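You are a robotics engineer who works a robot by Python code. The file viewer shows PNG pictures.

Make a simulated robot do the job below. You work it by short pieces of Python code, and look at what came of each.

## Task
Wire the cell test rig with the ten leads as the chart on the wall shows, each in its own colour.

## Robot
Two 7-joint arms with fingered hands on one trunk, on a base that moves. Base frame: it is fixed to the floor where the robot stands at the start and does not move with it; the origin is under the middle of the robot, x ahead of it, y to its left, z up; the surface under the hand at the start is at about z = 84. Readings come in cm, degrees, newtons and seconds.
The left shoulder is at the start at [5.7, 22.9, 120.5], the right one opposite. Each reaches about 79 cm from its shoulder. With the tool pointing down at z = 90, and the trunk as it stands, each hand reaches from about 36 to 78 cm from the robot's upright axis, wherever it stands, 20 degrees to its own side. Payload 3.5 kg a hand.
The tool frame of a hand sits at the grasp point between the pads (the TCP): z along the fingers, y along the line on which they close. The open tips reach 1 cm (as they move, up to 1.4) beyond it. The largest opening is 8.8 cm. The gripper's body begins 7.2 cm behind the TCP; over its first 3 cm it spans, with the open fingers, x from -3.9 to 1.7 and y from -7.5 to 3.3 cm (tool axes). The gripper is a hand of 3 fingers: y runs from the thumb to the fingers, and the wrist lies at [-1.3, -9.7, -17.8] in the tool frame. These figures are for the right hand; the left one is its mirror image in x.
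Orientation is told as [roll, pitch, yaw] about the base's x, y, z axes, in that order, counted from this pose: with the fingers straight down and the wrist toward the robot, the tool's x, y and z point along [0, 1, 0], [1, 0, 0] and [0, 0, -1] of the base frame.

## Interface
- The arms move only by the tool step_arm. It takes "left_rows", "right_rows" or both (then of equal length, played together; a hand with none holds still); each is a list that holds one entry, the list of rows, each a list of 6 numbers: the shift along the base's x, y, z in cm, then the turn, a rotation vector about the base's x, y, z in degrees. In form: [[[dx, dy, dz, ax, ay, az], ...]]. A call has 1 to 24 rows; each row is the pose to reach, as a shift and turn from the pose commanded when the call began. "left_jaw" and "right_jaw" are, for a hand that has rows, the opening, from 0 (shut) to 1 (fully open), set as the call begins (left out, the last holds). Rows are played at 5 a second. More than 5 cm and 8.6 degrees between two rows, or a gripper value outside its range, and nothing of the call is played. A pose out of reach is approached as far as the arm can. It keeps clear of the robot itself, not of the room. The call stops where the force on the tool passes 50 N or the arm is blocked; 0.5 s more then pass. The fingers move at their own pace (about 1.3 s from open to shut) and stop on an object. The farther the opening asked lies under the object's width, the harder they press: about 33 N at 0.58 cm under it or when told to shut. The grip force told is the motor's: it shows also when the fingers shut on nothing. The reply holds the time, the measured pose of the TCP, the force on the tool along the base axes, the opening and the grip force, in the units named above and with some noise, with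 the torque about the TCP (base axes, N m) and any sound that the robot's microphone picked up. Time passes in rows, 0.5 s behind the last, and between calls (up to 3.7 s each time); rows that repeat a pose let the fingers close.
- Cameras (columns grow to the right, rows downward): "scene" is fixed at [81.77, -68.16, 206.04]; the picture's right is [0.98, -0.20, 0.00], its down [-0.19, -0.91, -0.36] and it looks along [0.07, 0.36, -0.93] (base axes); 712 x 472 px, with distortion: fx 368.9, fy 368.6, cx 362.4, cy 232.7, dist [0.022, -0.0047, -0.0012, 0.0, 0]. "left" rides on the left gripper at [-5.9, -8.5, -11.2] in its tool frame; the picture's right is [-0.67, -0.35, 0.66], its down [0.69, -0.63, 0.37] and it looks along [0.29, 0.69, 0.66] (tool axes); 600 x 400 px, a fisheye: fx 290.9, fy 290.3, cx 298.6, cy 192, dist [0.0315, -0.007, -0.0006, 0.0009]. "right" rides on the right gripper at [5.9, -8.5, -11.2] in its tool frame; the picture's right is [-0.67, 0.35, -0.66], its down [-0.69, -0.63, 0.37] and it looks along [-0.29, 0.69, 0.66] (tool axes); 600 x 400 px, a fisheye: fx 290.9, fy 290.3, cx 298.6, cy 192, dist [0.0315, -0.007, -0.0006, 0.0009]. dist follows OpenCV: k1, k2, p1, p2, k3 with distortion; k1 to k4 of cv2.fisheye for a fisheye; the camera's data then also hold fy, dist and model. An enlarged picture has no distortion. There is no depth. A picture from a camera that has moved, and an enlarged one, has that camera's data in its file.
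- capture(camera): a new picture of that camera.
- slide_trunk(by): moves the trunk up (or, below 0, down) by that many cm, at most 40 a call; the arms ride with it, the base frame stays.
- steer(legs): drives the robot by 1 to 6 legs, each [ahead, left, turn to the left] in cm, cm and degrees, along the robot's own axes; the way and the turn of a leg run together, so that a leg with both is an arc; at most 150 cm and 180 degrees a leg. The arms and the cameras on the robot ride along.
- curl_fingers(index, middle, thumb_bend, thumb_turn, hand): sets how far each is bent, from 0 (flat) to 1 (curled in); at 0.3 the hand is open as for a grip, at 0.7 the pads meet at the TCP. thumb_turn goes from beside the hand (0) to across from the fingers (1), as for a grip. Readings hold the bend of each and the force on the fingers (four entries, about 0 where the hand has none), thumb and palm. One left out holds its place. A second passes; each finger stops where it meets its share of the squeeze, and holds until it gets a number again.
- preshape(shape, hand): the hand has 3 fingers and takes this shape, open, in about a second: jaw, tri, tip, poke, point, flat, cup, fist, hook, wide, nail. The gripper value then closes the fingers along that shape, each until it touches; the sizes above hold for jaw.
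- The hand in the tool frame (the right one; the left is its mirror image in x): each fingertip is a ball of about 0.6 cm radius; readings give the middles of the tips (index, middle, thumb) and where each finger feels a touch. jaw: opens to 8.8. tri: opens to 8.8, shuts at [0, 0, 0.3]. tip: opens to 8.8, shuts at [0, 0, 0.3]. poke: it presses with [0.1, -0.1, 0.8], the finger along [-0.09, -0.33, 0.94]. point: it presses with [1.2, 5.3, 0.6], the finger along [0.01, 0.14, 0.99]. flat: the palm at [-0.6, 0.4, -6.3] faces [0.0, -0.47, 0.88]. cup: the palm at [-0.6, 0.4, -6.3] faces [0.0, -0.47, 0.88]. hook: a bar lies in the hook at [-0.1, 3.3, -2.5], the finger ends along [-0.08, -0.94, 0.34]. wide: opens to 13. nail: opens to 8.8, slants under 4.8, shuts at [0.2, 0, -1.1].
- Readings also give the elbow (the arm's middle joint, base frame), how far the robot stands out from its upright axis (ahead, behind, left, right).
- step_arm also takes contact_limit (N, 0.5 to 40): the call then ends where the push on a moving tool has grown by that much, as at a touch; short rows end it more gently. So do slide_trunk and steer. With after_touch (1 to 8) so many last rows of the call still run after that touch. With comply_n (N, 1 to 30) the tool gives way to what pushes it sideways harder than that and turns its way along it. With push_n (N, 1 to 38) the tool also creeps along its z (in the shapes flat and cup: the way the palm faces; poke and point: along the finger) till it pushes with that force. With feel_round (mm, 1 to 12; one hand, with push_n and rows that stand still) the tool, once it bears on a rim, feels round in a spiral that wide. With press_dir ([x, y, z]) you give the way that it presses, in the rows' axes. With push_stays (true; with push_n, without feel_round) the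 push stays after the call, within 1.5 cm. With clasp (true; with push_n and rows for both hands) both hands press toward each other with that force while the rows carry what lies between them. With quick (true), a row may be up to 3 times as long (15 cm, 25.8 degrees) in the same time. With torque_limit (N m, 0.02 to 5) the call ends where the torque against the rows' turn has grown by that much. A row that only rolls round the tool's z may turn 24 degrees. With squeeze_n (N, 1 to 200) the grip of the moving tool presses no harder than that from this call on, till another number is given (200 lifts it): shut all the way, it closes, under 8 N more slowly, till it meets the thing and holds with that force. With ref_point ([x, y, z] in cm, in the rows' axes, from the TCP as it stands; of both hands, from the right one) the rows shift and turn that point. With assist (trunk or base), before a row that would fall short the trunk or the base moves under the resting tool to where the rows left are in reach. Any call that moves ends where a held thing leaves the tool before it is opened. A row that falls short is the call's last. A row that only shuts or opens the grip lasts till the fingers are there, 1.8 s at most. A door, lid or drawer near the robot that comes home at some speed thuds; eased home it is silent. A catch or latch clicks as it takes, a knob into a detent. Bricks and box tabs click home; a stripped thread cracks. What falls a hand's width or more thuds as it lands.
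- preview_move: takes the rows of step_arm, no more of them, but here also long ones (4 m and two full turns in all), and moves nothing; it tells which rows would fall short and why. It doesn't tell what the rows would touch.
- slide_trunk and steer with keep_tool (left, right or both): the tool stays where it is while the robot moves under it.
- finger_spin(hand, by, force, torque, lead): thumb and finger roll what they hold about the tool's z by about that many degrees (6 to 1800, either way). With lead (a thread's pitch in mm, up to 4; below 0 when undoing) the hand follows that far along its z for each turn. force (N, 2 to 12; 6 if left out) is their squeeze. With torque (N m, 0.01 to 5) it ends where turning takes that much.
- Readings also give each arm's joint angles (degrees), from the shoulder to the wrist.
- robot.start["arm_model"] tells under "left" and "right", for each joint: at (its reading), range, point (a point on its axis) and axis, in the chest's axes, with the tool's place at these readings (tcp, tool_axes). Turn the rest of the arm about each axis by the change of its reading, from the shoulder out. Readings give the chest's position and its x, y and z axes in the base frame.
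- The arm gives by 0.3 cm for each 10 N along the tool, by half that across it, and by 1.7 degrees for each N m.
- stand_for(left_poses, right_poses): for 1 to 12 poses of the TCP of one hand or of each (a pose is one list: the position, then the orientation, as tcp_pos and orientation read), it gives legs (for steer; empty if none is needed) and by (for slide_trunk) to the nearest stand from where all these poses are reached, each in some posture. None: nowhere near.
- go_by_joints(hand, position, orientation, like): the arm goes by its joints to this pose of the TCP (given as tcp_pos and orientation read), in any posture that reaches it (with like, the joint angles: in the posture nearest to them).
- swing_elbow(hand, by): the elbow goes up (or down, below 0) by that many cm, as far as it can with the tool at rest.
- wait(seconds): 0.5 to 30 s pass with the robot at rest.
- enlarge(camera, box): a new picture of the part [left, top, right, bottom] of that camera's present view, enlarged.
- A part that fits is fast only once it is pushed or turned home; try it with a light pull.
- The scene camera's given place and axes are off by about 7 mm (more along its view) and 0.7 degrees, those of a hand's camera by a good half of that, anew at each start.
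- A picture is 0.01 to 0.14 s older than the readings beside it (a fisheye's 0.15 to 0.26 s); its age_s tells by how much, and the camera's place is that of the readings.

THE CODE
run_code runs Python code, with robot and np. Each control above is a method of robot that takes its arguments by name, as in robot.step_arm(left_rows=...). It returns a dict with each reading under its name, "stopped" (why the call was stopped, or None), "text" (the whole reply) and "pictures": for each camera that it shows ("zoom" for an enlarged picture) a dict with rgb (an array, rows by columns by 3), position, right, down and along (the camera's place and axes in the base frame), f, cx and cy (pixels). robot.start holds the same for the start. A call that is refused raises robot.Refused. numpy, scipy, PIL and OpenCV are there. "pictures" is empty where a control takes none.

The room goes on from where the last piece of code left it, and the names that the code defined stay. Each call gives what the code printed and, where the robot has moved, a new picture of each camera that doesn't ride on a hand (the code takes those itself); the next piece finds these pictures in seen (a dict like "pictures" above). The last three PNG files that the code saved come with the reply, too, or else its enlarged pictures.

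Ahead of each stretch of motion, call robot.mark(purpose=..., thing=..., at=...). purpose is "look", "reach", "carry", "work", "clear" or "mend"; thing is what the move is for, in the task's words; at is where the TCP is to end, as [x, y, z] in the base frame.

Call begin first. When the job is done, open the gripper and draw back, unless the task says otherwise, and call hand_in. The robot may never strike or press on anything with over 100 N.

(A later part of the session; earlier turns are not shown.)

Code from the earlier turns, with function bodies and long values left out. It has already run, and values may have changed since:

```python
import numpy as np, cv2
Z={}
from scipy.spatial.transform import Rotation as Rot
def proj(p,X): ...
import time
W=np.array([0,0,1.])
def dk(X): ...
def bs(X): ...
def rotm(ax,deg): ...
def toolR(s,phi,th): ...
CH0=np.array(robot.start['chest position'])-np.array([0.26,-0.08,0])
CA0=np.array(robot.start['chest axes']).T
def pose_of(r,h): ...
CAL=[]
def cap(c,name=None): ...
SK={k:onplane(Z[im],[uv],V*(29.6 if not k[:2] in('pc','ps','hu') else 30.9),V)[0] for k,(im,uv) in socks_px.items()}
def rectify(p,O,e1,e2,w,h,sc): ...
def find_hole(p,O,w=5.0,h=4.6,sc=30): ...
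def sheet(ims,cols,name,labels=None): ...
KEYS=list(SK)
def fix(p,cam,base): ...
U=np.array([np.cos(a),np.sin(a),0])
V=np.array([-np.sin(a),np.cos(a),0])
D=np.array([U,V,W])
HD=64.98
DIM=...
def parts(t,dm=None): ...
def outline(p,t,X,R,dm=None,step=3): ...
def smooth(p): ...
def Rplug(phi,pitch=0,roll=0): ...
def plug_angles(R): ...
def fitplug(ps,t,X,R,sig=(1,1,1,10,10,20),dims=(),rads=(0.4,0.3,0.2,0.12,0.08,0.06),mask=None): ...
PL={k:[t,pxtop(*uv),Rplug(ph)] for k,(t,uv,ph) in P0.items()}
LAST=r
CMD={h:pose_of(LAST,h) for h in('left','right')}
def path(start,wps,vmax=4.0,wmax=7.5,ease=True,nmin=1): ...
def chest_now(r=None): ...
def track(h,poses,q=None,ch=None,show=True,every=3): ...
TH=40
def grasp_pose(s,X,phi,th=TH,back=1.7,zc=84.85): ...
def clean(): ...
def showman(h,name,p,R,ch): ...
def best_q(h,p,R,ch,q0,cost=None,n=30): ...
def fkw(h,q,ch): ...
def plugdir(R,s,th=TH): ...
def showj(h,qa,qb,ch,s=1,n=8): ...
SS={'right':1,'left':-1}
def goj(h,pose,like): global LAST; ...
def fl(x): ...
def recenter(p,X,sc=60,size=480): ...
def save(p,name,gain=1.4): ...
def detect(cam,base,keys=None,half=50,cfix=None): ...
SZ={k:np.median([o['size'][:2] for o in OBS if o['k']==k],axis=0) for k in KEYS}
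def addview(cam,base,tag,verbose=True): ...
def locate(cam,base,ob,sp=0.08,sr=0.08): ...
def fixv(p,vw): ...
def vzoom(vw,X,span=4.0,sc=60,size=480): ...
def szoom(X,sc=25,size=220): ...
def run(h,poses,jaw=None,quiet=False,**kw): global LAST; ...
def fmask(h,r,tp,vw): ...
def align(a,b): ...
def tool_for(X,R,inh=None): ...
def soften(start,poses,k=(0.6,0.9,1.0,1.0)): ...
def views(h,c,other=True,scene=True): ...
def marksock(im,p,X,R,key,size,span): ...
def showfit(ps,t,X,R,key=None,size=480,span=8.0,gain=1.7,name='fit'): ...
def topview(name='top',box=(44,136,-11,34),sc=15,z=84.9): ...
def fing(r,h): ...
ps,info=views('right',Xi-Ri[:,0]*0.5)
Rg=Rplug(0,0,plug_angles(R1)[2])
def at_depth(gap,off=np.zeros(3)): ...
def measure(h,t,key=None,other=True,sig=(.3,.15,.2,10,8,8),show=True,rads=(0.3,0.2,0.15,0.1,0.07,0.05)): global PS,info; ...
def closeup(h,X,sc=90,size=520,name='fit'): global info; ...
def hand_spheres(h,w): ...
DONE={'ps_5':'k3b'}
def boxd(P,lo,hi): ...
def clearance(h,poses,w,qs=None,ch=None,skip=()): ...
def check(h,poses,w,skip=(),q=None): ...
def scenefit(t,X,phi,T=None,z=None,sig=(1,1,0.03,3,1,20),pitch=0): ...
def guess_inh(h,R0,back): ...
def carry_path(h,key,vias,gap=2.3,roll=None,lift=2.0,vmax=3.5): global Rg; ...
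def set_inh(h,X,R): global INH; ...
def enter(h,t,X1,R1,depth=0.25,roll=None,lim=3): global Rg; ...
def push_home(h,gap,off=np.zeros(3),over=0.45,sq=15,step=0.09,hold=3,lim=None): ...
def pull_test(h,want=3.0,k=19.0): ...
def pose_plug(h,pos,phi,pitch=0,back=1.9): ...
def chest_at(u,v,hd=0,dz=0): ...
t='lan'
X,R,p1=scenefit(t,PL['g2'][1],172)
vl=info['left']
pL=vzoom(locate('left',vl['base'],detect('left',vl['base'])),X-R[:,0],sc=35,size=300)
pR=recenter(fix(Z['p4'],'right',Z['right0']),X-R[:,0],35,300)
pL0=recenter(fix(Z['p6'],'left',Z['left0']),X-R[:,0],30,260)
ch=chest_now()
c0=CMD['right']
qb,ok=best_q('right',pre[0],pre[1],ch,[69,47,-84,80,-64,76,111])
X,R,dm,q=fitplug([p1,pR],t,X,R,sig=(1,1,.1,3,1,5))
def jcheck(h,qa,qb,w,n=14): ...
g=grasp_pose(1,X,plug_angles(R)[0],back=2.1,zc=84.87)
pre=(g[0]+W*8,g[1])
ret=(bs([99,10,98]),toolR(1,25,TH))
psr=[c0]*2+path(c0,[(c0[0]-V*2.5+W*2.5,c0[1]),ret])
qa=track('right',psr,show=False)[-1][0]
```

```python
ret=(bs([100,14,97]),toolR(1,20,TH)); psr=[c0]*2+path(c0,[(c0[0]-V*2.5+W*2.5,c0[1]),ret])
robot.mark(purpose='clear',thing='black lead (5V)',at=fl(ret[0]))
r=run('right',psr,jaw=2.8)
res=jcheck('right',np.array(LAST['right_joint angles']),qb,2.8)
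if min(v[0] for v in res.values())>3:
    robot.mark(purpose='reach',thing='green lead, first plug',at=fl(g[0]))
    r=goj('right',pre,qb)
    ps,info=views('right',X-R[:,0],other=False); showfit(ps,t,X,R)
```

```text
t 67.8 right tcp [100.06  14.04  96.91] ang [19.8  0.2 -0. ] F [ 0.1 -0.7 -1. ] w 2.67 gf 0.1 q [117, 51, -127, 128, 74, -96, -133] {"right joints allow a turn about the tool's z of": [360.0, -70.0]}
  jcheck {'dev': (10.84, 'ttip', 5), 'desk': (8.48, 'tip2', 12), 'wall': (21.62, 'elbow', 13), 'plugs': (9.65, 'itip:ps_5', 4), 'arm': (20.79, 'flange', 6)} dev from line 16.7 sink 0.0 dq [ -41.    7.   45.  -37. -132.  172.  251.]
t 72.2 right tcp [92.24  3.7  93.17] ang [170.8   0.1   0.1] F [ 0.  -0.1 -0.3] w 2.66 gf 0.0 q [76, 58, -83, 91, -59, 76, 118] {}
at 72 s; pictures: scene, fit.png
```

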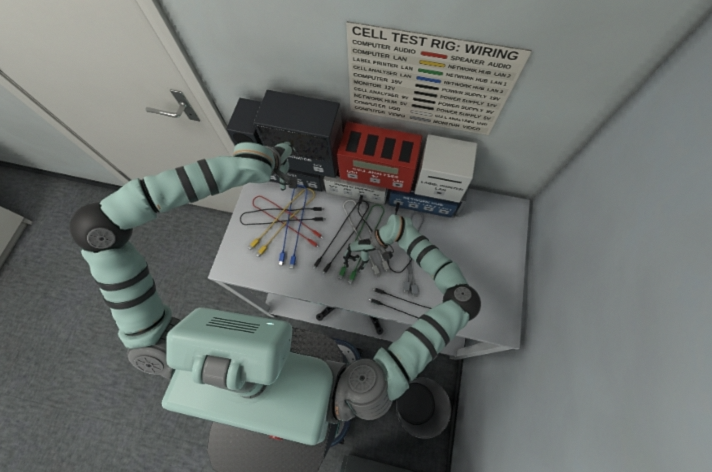

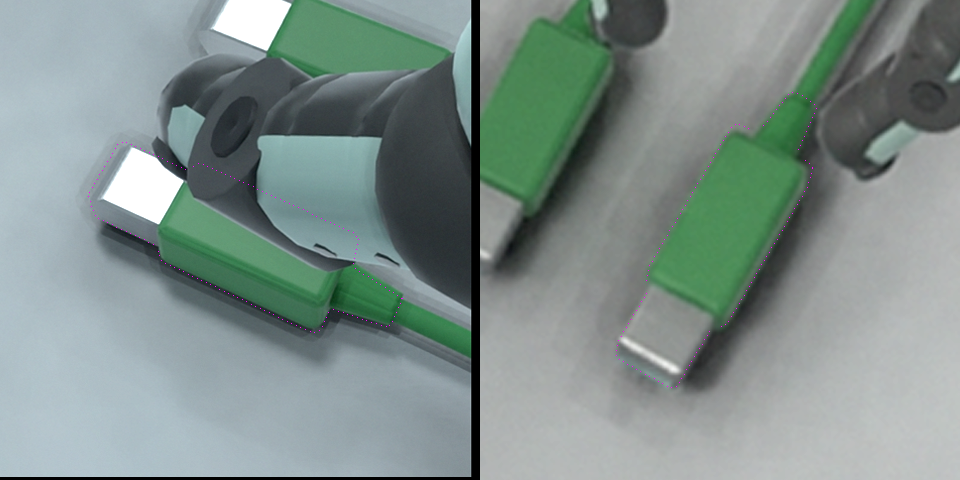

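```python
def descend(h,g,jaw=None):
    c=CMD[h]; ps=path(c,[(g[0]+W*2.2,g[1]),(g[0]+W*0.5,g[1],1.5)],ease=False)+[(g[0]+W*0.15,g[1]),g]
    return run(h,ps,jaw=jaw)
def close(h,g,sq=9,n=9):
    r=run(h,[g]*n,jaw=0,squeeze_n=sq); fing(r,h); return r
r=descend('right',g,2.4); r=close('right',g)
INH=guess_inh('right',R,2.1); print(plug_angles(CMD['right'][1]@INH[1]))
X1,R1=measure('right',t,other=False,sig=(.4,.15,.1,4,2,6))
key='hub_1'
ps=carry_path('right',key,[((94,1,91),205),((101,6,94),270),((106,20,92),330)],roll=0)
check('right',ps,1.5)
```

```text
t 73.6 right tcp [92.28  3.51 85.19] ang [170.8   0.1  -0. ] F [-0.3 -0.1 -0.9] w 2.37 gf 0.1 q [69, 52, -85, 82, -60, 73, 111] {"right joints allow a turn about the tool's z of": [40.0, -60.0]}
t 75.9 right tcp [92.29  3.5  85.2 ] ang [170.8   0.1  -0.1] F [ 0.4 -0.2 -0.4] w 1.27 gf 9.4 q [69, 52, -85, 82, -60, 73, 111] {"right joints allow a turn about the tool's z of": [40.0, -60.0]}
   tips [[0.0, 1.26, 0.29], [-0.76, -0.2, -4.92], [-0.03, -1.12, 0.21]] ff [8.0, 0.0, 0.0, 0.0, 7.9, 0.1] touch [[0.05, 0.76, 0.32], None, [-0.05, -0.69, 0.15]] bend [0.65, 1.0, 0.66, 1.0]
[172.37   0.66   1.01]
  plug [91.8   1.27 84.84] [171.1  -1.5  -2.3] q 0.62 moved [-0.09 -0.09 -0.02] {'right': (7, np.float64(0.9))}
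  check 33 rows {'dev': (3.7, 'ttip', 31), 'desk': (0.8, 'tip2', 0), 'wall': (17.3, 'ttip', 31), 'plugs': (1.43, 'tip2:hub_5', 30), 'arm': (15.19, 'fore', 19)} | ik ok True [ 101.   37. -128.   81. -144.   81.  -14.] | right hand would fall short: row 21 (row 21: the arm is stretched; short by 4.4 cm and 298.0 degrees; another posture of the arm reaches the last pose; with assist the robot looks for a place from which the rows are in reach)
at 76 s; pictures: scene, fit.png
```

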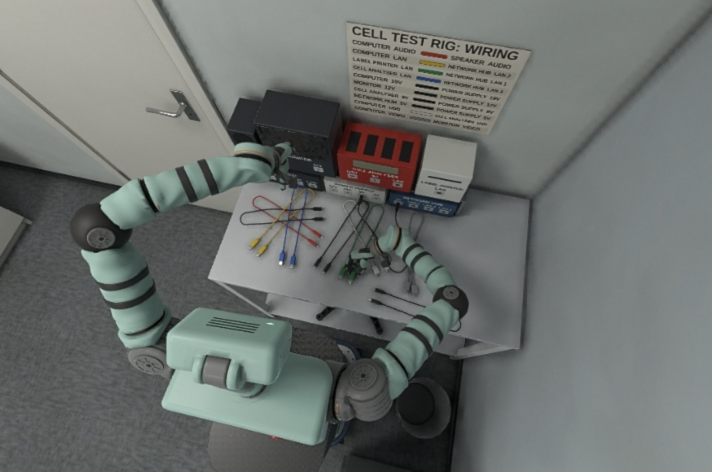

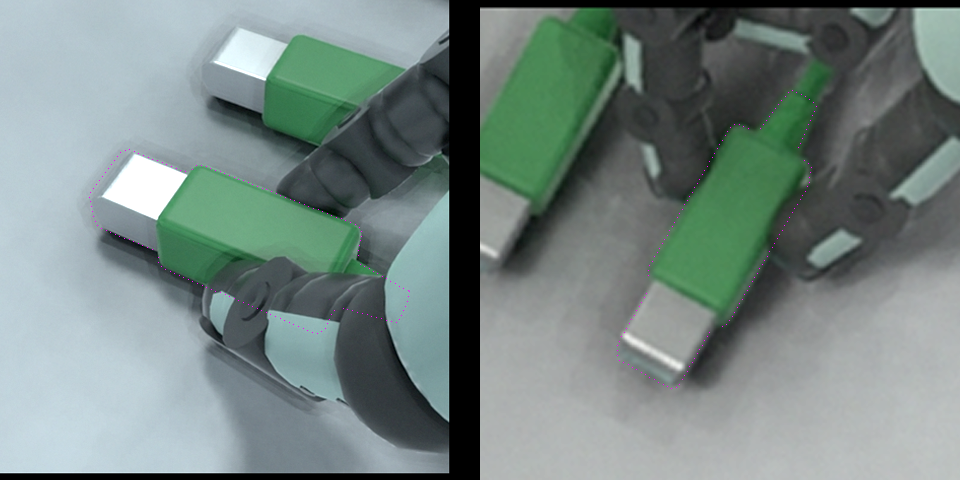

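```python
def rows_of(start,poses):
    out=[]; prev=np.zeros(3)
    for p,R in poses:
        v=np.degrees(Rot.from_matrix(R@start[1].T).as_rotvec()); n=np.linalg.norm(v)
        if n>90:
            v2=v*(1-360/n)
            if np.linalg.norm(v2-prev)<np.linalg.norm(v-prev): v=v2
        prev=v; out.append([float(x) for x in np.r_[p-start[0],v]])
    return out
set_inh('right',X1,Rplug(171.3,0,0))
ps=carry_path('right',key,[((94,1,91),205),((101,6,94),270),((106,20,92),330)],roll=0,gap=2.6)
if check('right',ps,1.5):
    robot.mark(purpose='carry',thing='green lead, first plug to NETWORK HUB LAN 1',at=fl(SK[key]-V*2))
    r=run('right',ps); fing(r,'right'); X1,R1=measure('right',t,key,sig=(.4,.2,.2,6,5,6))
```

```text
check 33 rows {'dev': (4.13, 'itip', 32), 'desk': (0.8, 'tip2', 0), 'wall': (17.73, 'itip', 32), 'plugs': (1.53, 'tip2:hub_5', 32), 'arm': (14.97, 'fore', 19)} | ik ok True [ 101.   39. -129.   83. -146.   80.  -12.] | every row is in reach
t 80.5 right tcp [98.26  5.85 94.2 ] ang [-95.   -0.1  -0.1] F [-0.5 -0.9 -0.7] w 1.26 gf 9.4 q [104, 29, -116, 74, -96, 132, 23] {"right joints allow a turn about the tool's z of": [130.0, -240.0]}
t 83.8 right tcp [107.46  26.46  88.38] ang [-0.7 -0.4  0.1] F [ 0.  -0.1 -0.6] w 1.31 gf 9.0 q [105, 36, -134, 84, -141, 76, -8] {"right joints allow a turn about the tool's z of": [360.0, -30.0]}
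   tips [[0.1, 1.18, 0.28], [-0.76, -0.2, -4.92], [0.03, -1.01, 0.23]] ff [7.2, 0.1, 0.0, 0.0, 7.2, 0.0] touch [[0.17, 0.89, 0.31], None, [0.07, -0.61, 0.19]] bend [0.65, 1.0, 0.66, 1.0]
  plug [ 0.12 -2.21  0.21] [ 2.2 -1.8  1.1] q 0.29 moved [0.12 0.39 0.21] {'right': (3, np.float64(1.7)), 'left': (16, np.float64(0.5))}
at 84 s; pictures: scene, fit.png
```

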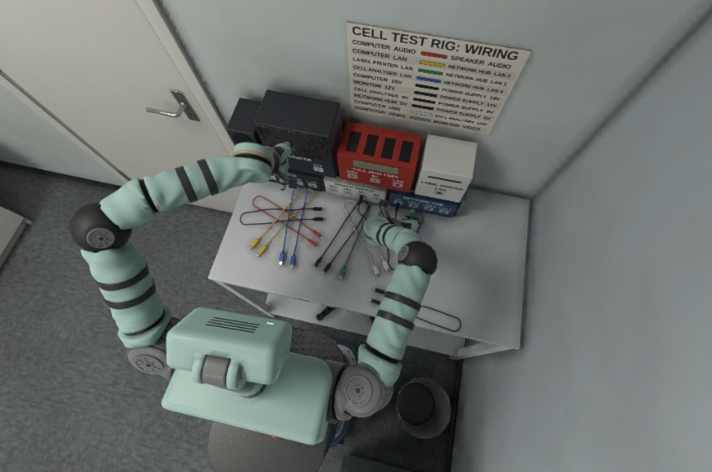

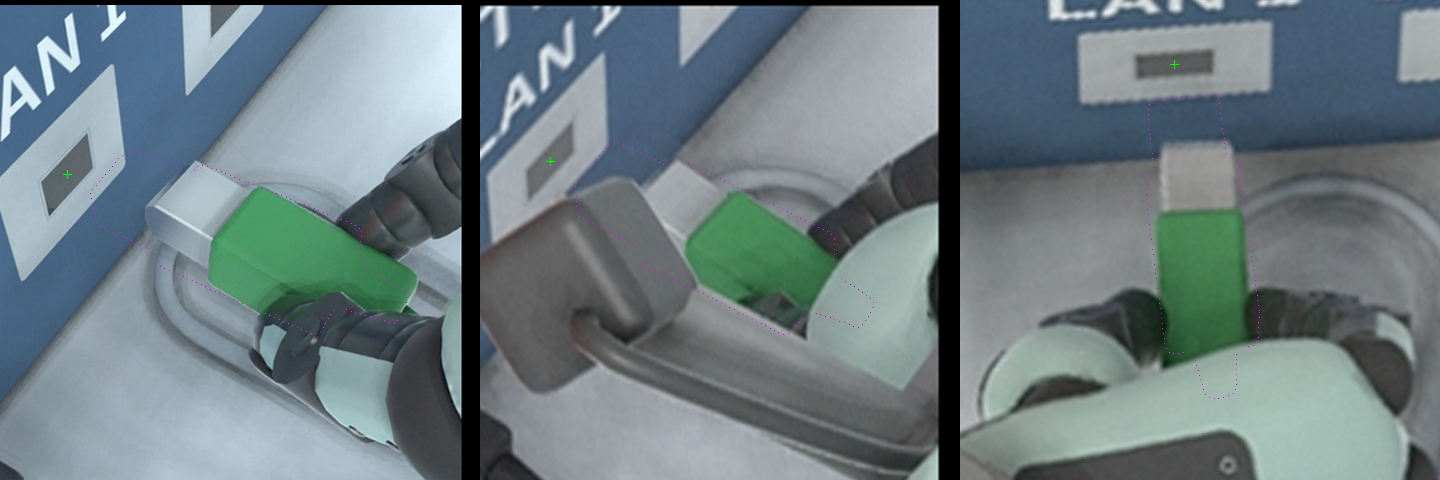

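```python
def gradimg(p,sg):
    k='_g%.1f'%sg
    if k not in p:
        im=cv2.GaussianBlur(smooth(p),(0,0),0.8); gx=cv2.Sobel(im,cv2.CV_32F,1,0)/8; gy=cv2.Sobel(im,cv2.CV_32F,0,1)/8
        a,b,c=(gx*gx).sum(2),(gx*gy).sum(2),(gy*gy).sum(2); n=(a+c)+25
        p[k]=[cv2.GaussianBlur(x/n,(0,0),sg) for x in(a,b,c)]
    return p[k]
def coarse(ps,t,X,R,pc,mask,ax=np.arange(-1.0,0.61,0.1),pit=np.arange(-16,37,4),yaw=(-8,-4,0,4,8),lat=(0,),ver=(-0.15,0,0.15),top=3):
    cands=[]; P=parts(t); A=np.concatenate(P); off=np.cumsum([0]+[len(q) for q in P])
    for pt in pit:
        Rp=R@Rot.from_euler('Y',-pt,degrees=True).as_matrix(); Xp=pc+Rp@(R.T@(X-pc)); data=[]
        for p in ps:
            sc=p['f']/np.linalg.norm(X-p['position']); o=outline(p,t,Xp,Rp,step=max(2,sc*0.12)); o=o[(o[:,0]<2)]
            b=off[o[:,0].astype(int)]; q=A[b+o[:,1].astype(int)]*(1-o[:,3:4])+A[b+o[:,2].astype(int)]*o[:,3:4]
            keep_=mask(p,o) if mask else np.ones(len(o),bool); data.append((p,q[keep_],o[keep_,6:8],gradimg(p,round(sc*0.04,1))))
        for yw in yaw:
            Ry=Rp@Rot.from_euler('Z',yw,degrees=True).as_matrix(); Xy=pc+Ry@(R.T@(X-pc))
            sh=np.array([[a_,l_,v_] for a_ in ax for l_ in lat for v_ in ver]); Xs=Xy+sh@Ry.T; s=np.zeros(len(sh))
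            for p,q,n,(ga,gb,gc) in data:
                if len(q)<5: continue
                uv=proj(p,(Xs[:,None]+(q@Ry.T)[None]).reshape(-1,3)).round().astype(int); uv[:,0]=uv[:,0].clip(0,ga.shape[1]-1); uv[:,1]=uv[:,1].clip(0,ga.shape[0]-1)
                g=lambda m:m[uv[:,1],uv[:,0]].reshape(len(sh),-1)
                nn=g(ga)*n[:,0]**2+2*g(gb)*n[:,0]*n[:,1]+g(gc)*n[:,1]**2
                s+=(nn-0.5*(g(ga)+g(gc)-nn)).sum(1)/(len(q)+20)
            i=s.argmax(); cands.append((s[i],Xs[i],Ry))
    cands.sort(key=lambda c:-c[0]); out=[]
    for c in cands:
        if all(np.linalg.norm(c[1]-o[1])>0.2 or np.degrees(Rot.from_matrix(c[2]@o[2].T).magnitude())>7 for o in out): out.append(c)
        if len(out)==top: break
    return out
def hmask(h,tp,w,ft,Xp):
    HS=hand_spheres(h,w).copy(); HS[0,:3]=ft[0]; HS[8,:3]=ft[2]; C=tp[0]+HS[:,:3]@tp[1].T
    ex=[((C[a]+C[b])/2,(HS[a,3]+HS[b,3])/2) for a,b in((0,1),(1,2),(8,9),(9,10),(10,11),(11,12))]
    C=np.r_[C,[e[0] for e in ex]]; rad=np.r_[HS[:,3],[e[1] for e in ex]]
    def m(pic,o):
        ok=np.ones(len(o),bool); dp=(C-pic['position'])@pic['along']; d0=(Xp-pic['position'])@pic['along']
        for c,r_,d in zip(C,rad,dp):
            if d<4 or d>d0+1.5: continue
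            uv=proj(pic,c)[0]; ok&=np.hypot(o[:,4]-uv[0],o[:,5]-uv[1])>r_*pic['f']/d
        return ok
    return m
def refit(h,t,key=None,use=None,wide=True,sig=(.4,.2,.2,5,8,8),dims=(),**kw):
    tp=CMD[h]; Xi=tp[0]+tp[1]@INH[0]; Ri=tp[1]@INH[1]; ft=np.array(LAST[h+'_fingertips']); pc=tp[0]+tp[1]@((ft[0]+ft[2])/2)
    ps=PS if use is None else [PS[i] for i in use]; mk=hmask(h,tp,LAST[h+'_gripper_width'],ft,pc); res=[]
    for s,Xc,Rc in (coarse(ps,t,Xi,Ri,pc,mk,**kw) if wide else [(0,Xi,Ri)]):
        X1,R1,dm,q=fitplug(ps,t,Xc,Rc,sig=sig,mask=mk,rads=(0.18,0.12,0.08,0.06,0.05),dims=dims); res.append((q,X1,R1,dm))
        print('  cand',round(s,2),dk(X1-SK[key]) if key else dk(X1),plug_angles(R1).round(1),'q',round(q,2),'pinch',(pc-X1)@R1,dm if len(dims) else '')
    q,X1,R1,dm=max(res,key=lambda r:r[0]); showfit(PS,t,X1,R1,key); return X1,R1
t0=time.time(); X1,R1=refit('right',t,key); print(time.time()-t0)
```

```text
cand 0.76 [ 0.19 -3.19  0.32] [-0.5  8.  -0.9] q 0.52 pinch [-1.57  0.2  -0.01] 
  cand 0.67 [ 0.21 -3.18  0.28] [-0.9  7.1 -4. ] q 0.53 pinch [-1.58  0.21  0.02] 
  cand 0.63 [ 0.17 -3.42  0.67] [ 0.  32.8 -1.3] q 0.27 pinch [-1.42  0.19  0.23] 
2.2045042514801025
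at 84 s; pictures: fit.png
```

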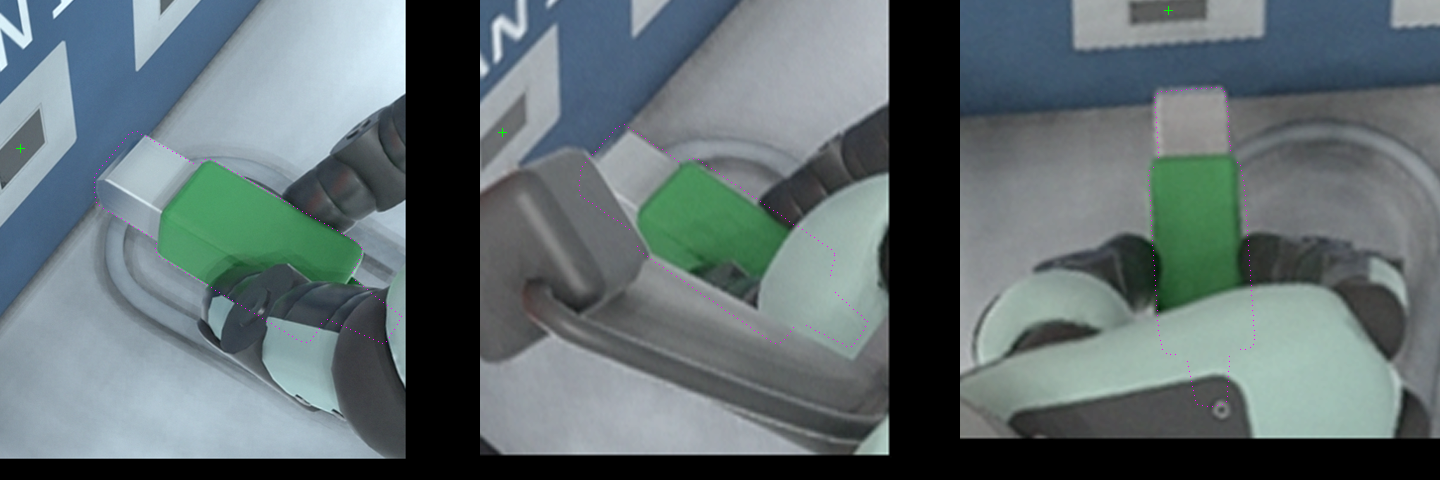

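```python
def outline(p,t,X,R,dm=None,step=3):
    P=parts(t,dm); uvs=[proj(p,X+q@R.T) for q in P]; cx=(p['position']-X)@R[:,0]
    hs=[cv2.convexHull(u.astype(np.float32),returnPoints=False)[:,0] for u in uvs]; polys=[u[h].astype(np.float32) for u,h in zip(uvs,hs)]; out=[]
    for j,(u,h) in enumerate(zip(uvs,hs)):
        pts=u[h]; nx=np.roll(pts,-1,0); seg=np.linalg.norm(nx-pts,axis=1); cs=np.r_[0,np.cumsum(seg)]; c=pts.mean(0)
        oth=[k for k in range(3) if k!=j and not(j==0 and k==1 and cx<-0.3)]
        for s in np.arange(0,cs[-1],step):
            i=min(np.searchsorted(cs,s,'right')-1,len(h)-1); f=(s-cs[i])/max(seg[i],1e-9); pt=pts[i]*(1-f)+nx[i]*f
            n=np.array([nx[i,1]-pts[i,1],pts[i,0]-nx[i,0]])/max(seg[i],1e-9)
            if n@(pt-c)<0: n=-n
            if any(cv2.pointPolygonTest(polys[k],(float(pt[0]),float(pt[1])),True)>-2.5 for k in oth): continue
            out.append((j,h[i],h[(i+1)%len(h)],f,pt[0],pt[1],n[0],n[1]))
    return np.array(out)
DIM['lan']=[3.0,1.55,1.2,1.27,1.17,0.8,1.0,0.39,0.26]
set_inh('right',X1,R1)
X2,R2=refit('right',t,key,wide=False,dims=[0,1,2,3,4,5])
X2,R2=refit('right',t,key,wide=False,use=[0,2])
X1,R1=refit('right',t,key,wide=False)
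showfit([PS[0],PS[2]],t,X1,R1,size=700,span=6.5,gain=1.2)
```

```text
cand 0 [ 0.18 -3.2   0.34] [-1.5  5.9 -2.5] q 0.64 pinch [-1.56  0.16 -0.08] [2.98 1.45 1.28 1.28 1.21 0.76 1.   0.39 0.26]
  cand 0 [ 0.19 -3.18  0.32] [-0.9  7.4 -1.9] q 0.53 pinch [-1.58  0.19 -0.02] 
  cand 0 [ 0.19 -3.17  0.32] [-0.8  7.3 -2.6] q 0.48 pinch [-1.58  0.19 -0.02]
at 84 s; pictures: fit.png
```

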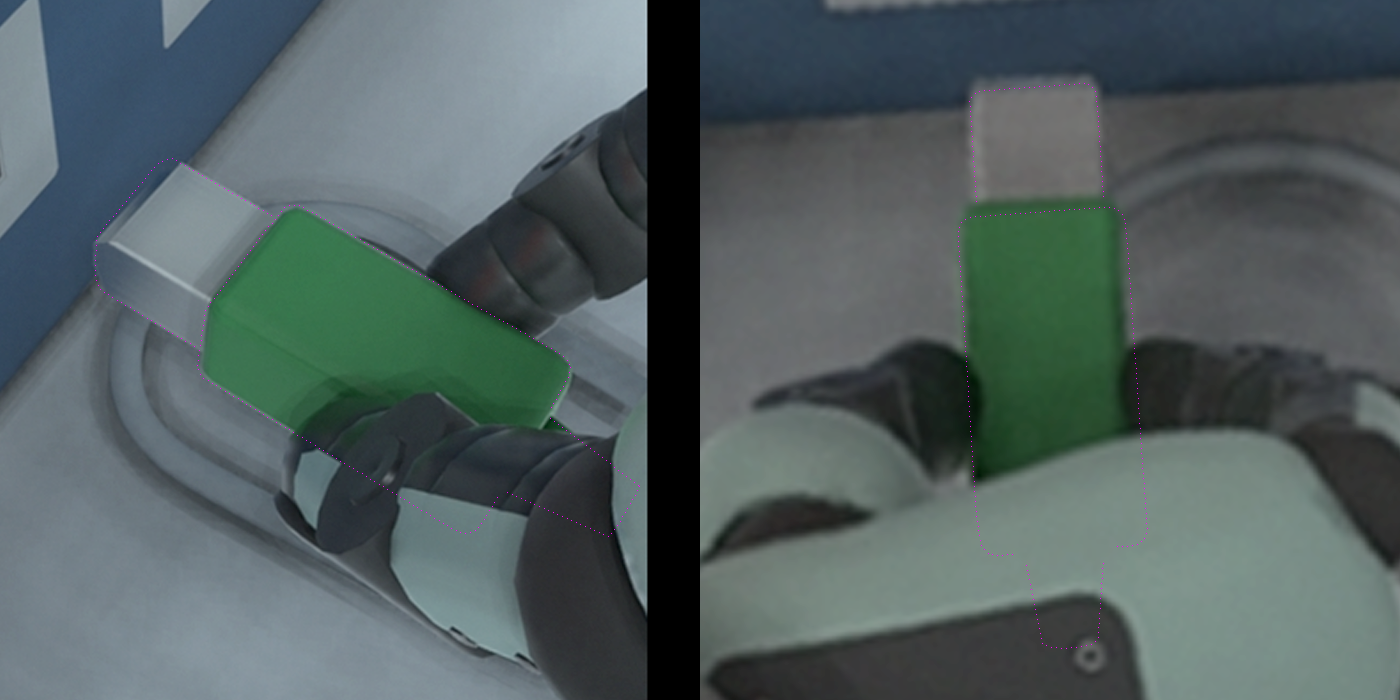

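```python
DIM['lan']=[3.0,1.5,1.25,1.27,1.2,0.78,1.0,0.39,0.26]
X1,R1=refit('right',t,key,wide=False)
def enter(h,t,X1,R1,depth=0.25,roll=None,lim=3):
    global Rg
    set_inh(h,X1,R1); Rg=Rplug(0,0,(plug_angles(R1)[2] if t in('dc','aud') else 0) if roll is None else roll); tl=DIM[t][3]
    robot.mark(purpose='work',thing='plug into '+NAME[key],at=fl(at_depth(0)[0]))
    ps=path(CMD[h],[at_depth(tl+0.5)],vmax=0.45,wmax=2.5,ease=False)+[at_depth(tl+x) for x in np.arange(0.35,-depth+0.01,-0.12)]+[at_depth(tl-depth)]*3
    r=run(h,ps,contact_limit=lim); fing(r,h); return r
NAME={'spk_audio':'SPEAKER AUDIO','mon_video':'MONITOR VIDEO','mon_12':'MONITOR 12V','pc_audio':'COMPUTER AUDIO','pc_video':'COMPUTER VIDEO','pc_usb':'COMPUTER USB','pc_19':'COMPUTER 19V','pc_lan':'COMPUTER LAN','ca_usb':'CELL ANALYSER USB','ca_9':'CELL ANALYSER 9V','ca_lan':'CELL ANALYSER LAN','ps_12':'POWER SUPPLY 12V','ps_19':'POWER SUPPLY 19V','ps_5':'POWER SUPPLY 5V','ps_9':'POWER SUPPLY 9V','hub_5':'NETWORK HUB 5V','hub_1':'NETWORK HUB LAN 1','hub_2':'NETWORK HUB LAN 2','hub_3':'NETWORK HUB LAN 3','lp_lan':'LABEL PRINTER LAN'}
def brief(r,h):
    p,R=pose_of(r,h); ex={k:v for k,v in r.items() if not k.startswith(('left','right','stopped in')) and k not in('text','pictures','chest position','chest axes','stands out','robot x, y, heading','trunk travel left (down, up)','clock','stopped') and v is not None}
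    print('t',r['clock'],h,'tcp',dk(p),'ang',plugdir(R,SS[h]).round(1),'F',dk(r[h+'_wrist_force']).round(1),'w',r[h+'_gripper_width'],'gf',r[h+'_gripper_force'],'q',np.round(r[h+'_joint angles']).astype(int).tolist(),ex)
def look(h,t,key=None,other=True,**kw):
    global PS,info
    tp=CMD[h]; Xi=tp[0]+tp[1]@INH[0]; Ri=tp[1]@INH[1]
    PS,info=views(h,Xi-Ri[:,0]*0.5,other); print('  cams',{c:(v['n'],round(float(v['res']),1),np.linalg.norm(v['x'][:3]).round(2)) for c,v in info.items()})
    return refit(h,t,key,**kw)
r=enter('right',t,X1,R1,depth=0.4)
X1,R1=look('right',t,key,ax=np.arange(-0.6,0.21,0.1),pit=(-8,-4,0,4,8),yaw=(-4,0,4),top=2)
```

```text
cand 0 [ 0.19 -3.18  0.33] [-1.   6.9 -2.6] q 0.57 pinch [-1.58  0.18 -0.04] 
t 86.7 right tcp [107.19  28.39  88.47] ang [ 0.6 -6.7  2.7] F [ 1.3 -1.7  0.1] w 1.31 gf 9.0 q [103, 37, -130, 76, -131, 72, -22] {}
  !! stopped/off stopped in row 12 (right hand): the force on the tool changed by as much as was asked; the commanded pose now lies on the row's line, as far along as the tool got 0.41 0.2
   tips [[0.1, 1.18, 0.28], [-0.76, -0.2, -4.92], [0.03, -1.01, 0.23]] ff [7.5, 0.1, 0.0, 0.1, 7.5, 0.1] touch [[0.04, 0.92, 0.27], None, [0.16, -0.65, 0.16]] bend [0.64, 1.0, 0.66, 1.0]
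  cams {'right': (2, 1.1, np.float64(0.24)), 'left': (15, 0.5, np.float64(0.2))}
  cand 0.56 [ 0.03 -1.04 -0.13] [-3.6 -6.1 -3.4] q 0.72 pinch [-1.81  0.11  0.02] 
  cand 0.54 [ 0.03 -1.04 -0.14] [-3.8 -6.5 -3.6] q 0.72 pinch [-1.82  0.1   0.01]
at 87 s; pictures: scene, fit.png
```

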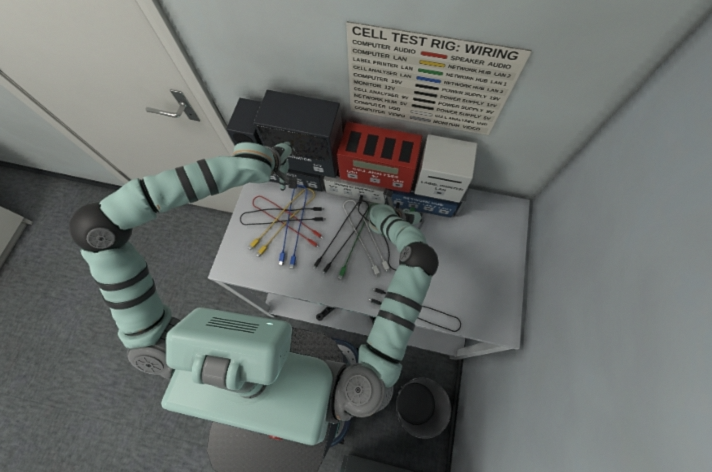

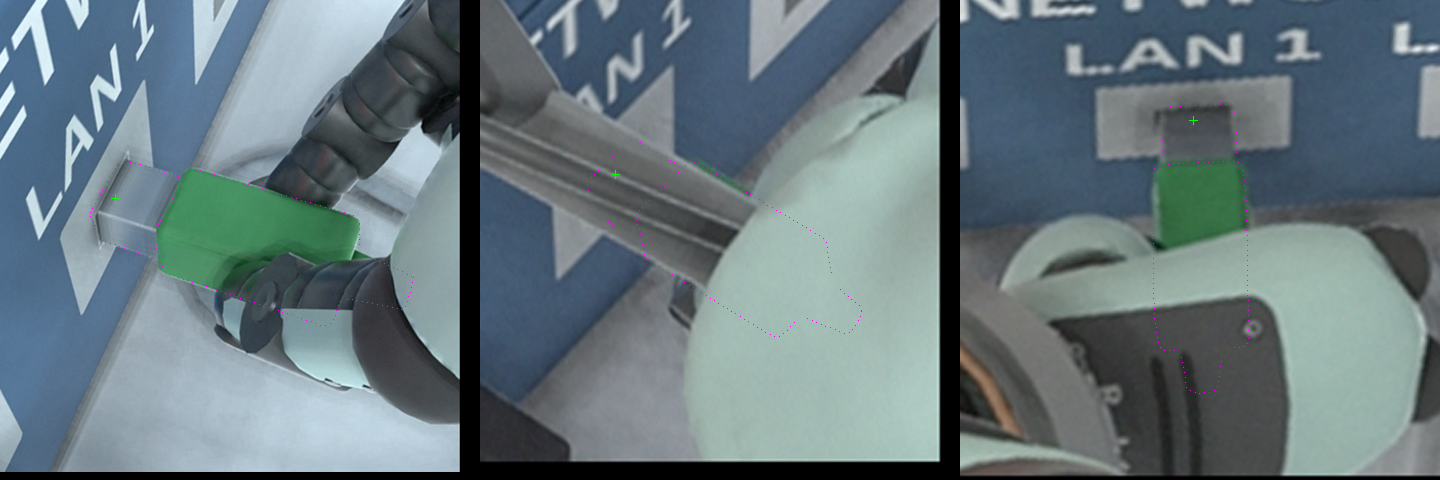

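```python
def bright(im,g=1.5): return (255*np.clip(im/255*g,0,1)**0.8).astype(np.uint8)
def drawbox(p,im,pts,col):
    uv=proj(p,pts); 
    for a,b in zip(uv,np.roll(uv,-1,0)): cv2.line(im,tuple((a*16).round().astype(int)),tuple((b*16).round().astype(int)),col,1,cv2.LINE_AA,4)
def ideal(p,t,key,gap):
    im=bright(p['rgb'],1.3); L,Wd,H,tl,tw,th=DIM[t][:6]; s=SK[key]
    q=np.array([[1,1],[1,-1],[-1,-1],[-1,1]])
    for gp,a,b,col in((0,SZ[key][0]/2,SZ[key][1]/2,(255,255,0)),(gap,Wd/2,H/2,(255,0,255)),(gap+L,Wd/2,H/2,(255,0,255))): drawbox(p,im,s-V*gp+q[:,:1]*a*U+q[:,1:]*b*W,col)
    return im
pa_=vzoom(info['right'],SK[key]-V*1.6,sc=120,size=720); pb_=szoom(SK[key]-V*1.6,sc=120,size=720)
sheet([ideal(pa_,t,key,1.04),ideal(pb_,t,key,1.04)],2,'fit'); clean()
```

```text
at 87 s; pictures: fit.png
```

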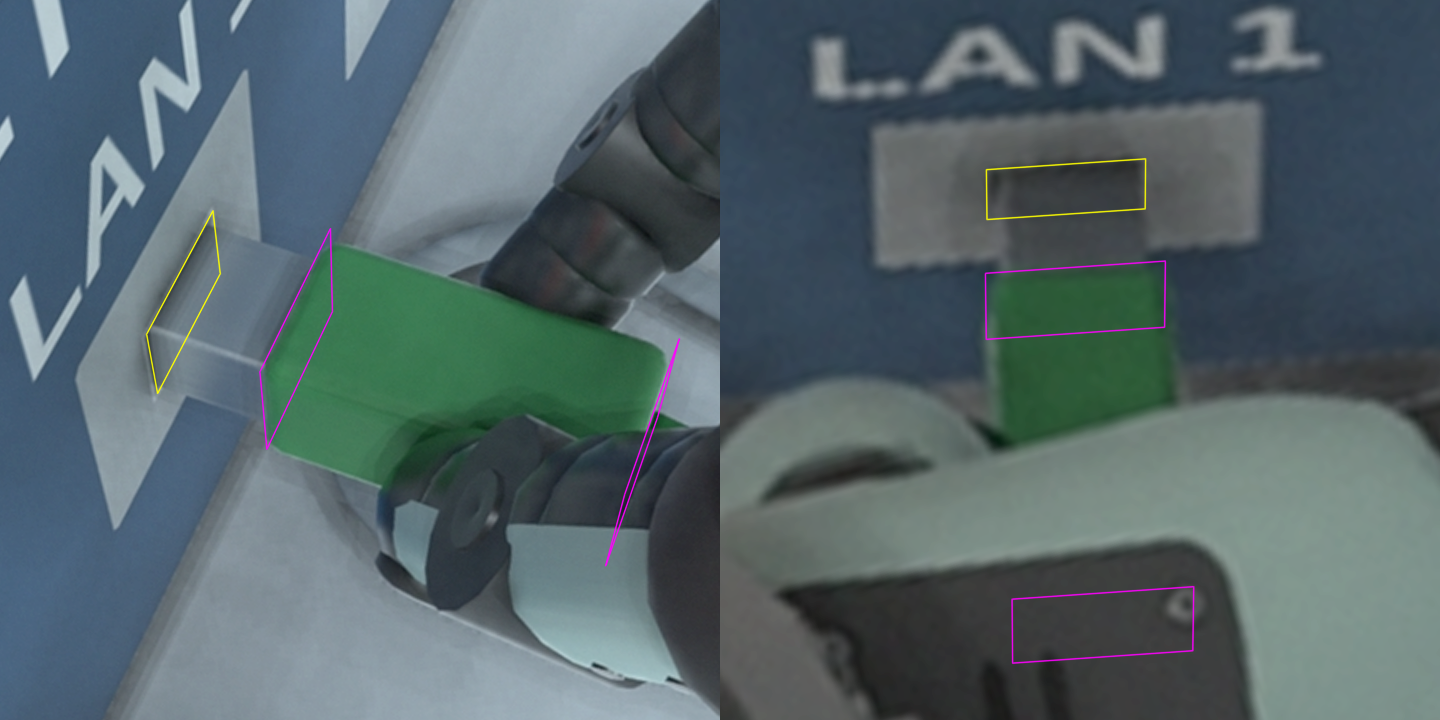

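```python
def push_home(h,gap,off=np.zeros(3),over=0.6,sq=21,step=0.11,hold=5,lim=None):
    c0=CMD[h]; n=int(np.ceil((gap+over)/step)); n=min(n,22-hold)
    ps=[(c0[0]+V*0.025*i+off*i/hold,c0[1]) for i in range(1,hold+1)]+[(c0[0]+off+V*x,c0[1]) for x in np.linspace(0.025*hold,gap+over,n+1)[1:]]; ps+=[ps[-1]]*2
    c=ps[-1]; r=run(h,ps,jaw=0,squeeze_n=sq,**({'contact_limit':lim} if lim else {})); fing(r,h); print('   mean',dk(r.get(h+'_mean force',[0,0,0])))
    if not r['stopped']: CMD[h]=c
    return r
def seat(h,t,key,gap=0,size=520,sc=85):
    b=cap(h); vw=locate(h,b,detect(h,b)); c=SK[key]-V*1.5
    sheet([ideal(vzoom(vw,c,sc=sc,size=size),t,key,gap),ideal(szoom(c,sc=sc,size=size),t,key,gap)],2,'fit'); clean()
r=push_home('right',1.04,sq=22); seat('right',t,key)
```

```text
t 91.1 right tcp [107.29  29.53  88.54] ang [ 0.3 -6.8  2.6] F [  0.7 -12.7   1.1] w 1.06 gf 22.0 q [102, 36, -130, 71, -129, 71, -25] {'heard': 'snap'}
   tips [[0.03, 1.22, 0.31], [-0.76, -0.2, -4.92], [0.02, -0.84, 0.3]] ff [20.9, 0.0, 0.0, 0.0, 20.7, 0.1] touch [[0.0, 0.84, 0.28], None, [0.04, -0.61, 0.23]] bend [0.65, 1.0, 0.66, 1.0]
   mean [  0.06 -12.18   1.03]
at 91 s; pictures: scene, fit.png
```

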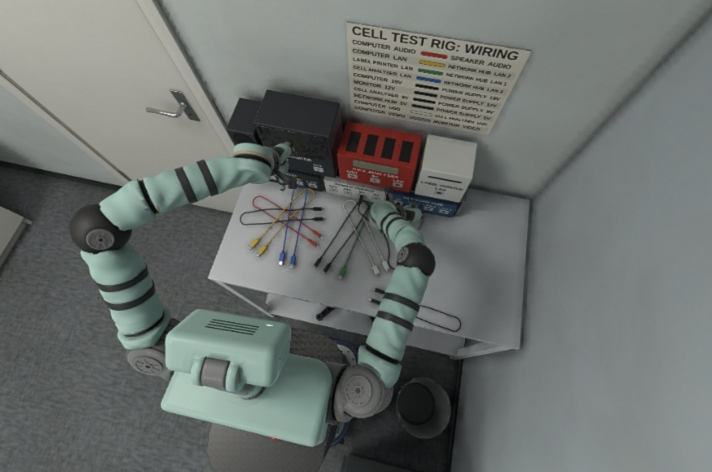

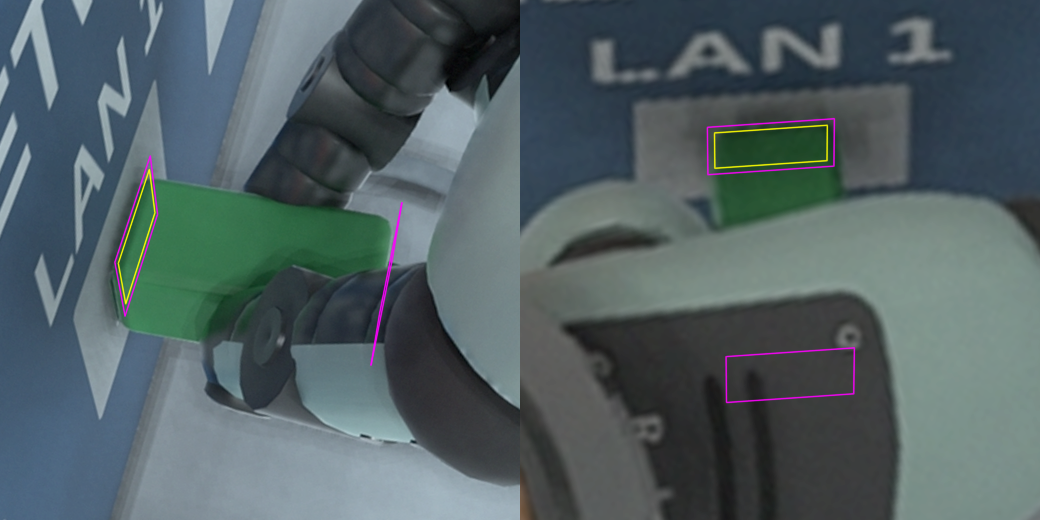

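```python
r=pull_test('right',want=3,k=17); DONE['hub_1']='g2'
# plate sizes from the saved clean views
PLATE={}
for k in KEYS:
    est=[]
    for p in CAL:
        if p['tag']!='2': continue
        base=Z[p['cam']+'2']; q=fix(p,p['cam'],base); d=SK[k]-q['position']
        if d@q['along']<=0 or np.linalg.norm(d)>60: continue
        uv=proj(q,SK[k]+np.array([[2,0,2],[-2,0,2],[2,0,-2],[-2,0,-2]])@D)
        if uv.min()<0 or uv.max()>599: continue
        res,_=find_hole(q,SK[k],w=4,h=3.6)
        if not res: continue
        im=cv2.GaussianBlur(rectify(q,res[0],U,W,4.4,3.6,30).astype(np.float32),(0,0),1)
        px=np.linalg.norm(np.diff(im[24:84].mean(0),axis=0),axis=1); py=np.linalg.norm(np.diff(im[:,26:106].mean(1),axis=0),axis=1)
        def pk(a,lo,hi): i=lo+a[lo:hi].argmax(); return i+0.5*(a[i-1]-a[i+1])/(a[i-1]-2*a[i]+a[i+1])+1
        est.append([pk(px,8,26)/30-2.2,pk(px,106,124)/30-2.2,1.8-pk(py,8,22)/30,1.8-pk(py,86,100)/30])
    if est: PLATE[k]=np.median(est,axis=0); print(k,len(est),PLATE[k])
T1=topview()
```

```text
t 92.4 right tcp [107.2   29.48  88.4 ] ang [ 0.9 -6.7  2.5] F [-0.7  4.5 -0.2] w 1.06 gf 21.7 q [102, 36, -130, 73, -130, 71, -23] {}
   pull 0.89 [-0.04  3.93 -0.36]
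mon_video 6 [-1.57  1.66  1.35 -1.29]
mon_12 5 [-1.58  1.66  1.35 -1.3 ]
pc_video 4 [-1.58  1.66  1.37 -1.27]
pc_usb 5 [-1.58  1.65  1.38 -1.26]
pc_19 4 [-1.58  1.66  1.38 -1.26]
pc_lan 10 [-1.58  1.66  1.38 -1.27]
ca_usb 9 [-1.59  1.64  1.36 -1.29]
ca_9 7 [-1.63  1.6   1.36 -1.28]
ca_lan 8 [-1.63  1.59  1.37 -1.28]
ps_12 10 [-1.57  1.64  1.36 -1.26]
ps_19 8 [-1.59  1.63  1.36 -1.26]
ps_5 9 [-1.59  1.63  1.36 -1.26]
ps_9 9 [-1.63  1.6   1.37 -1.25]
hub_5 9 [-1.64  1.59  1.38 -1.26]
hub_1 8 [-1.65  1.59  1.39 -1.26]
hub_2 3 [-1.61  1.62  1.35 -1.27]
hub_3 2 [-1.63  1.6   1.36 -1.27]
lp_lan 4 [-1.65  1.57  1.35 -1.26]
at 92 s; pictures: scene, top.png
```

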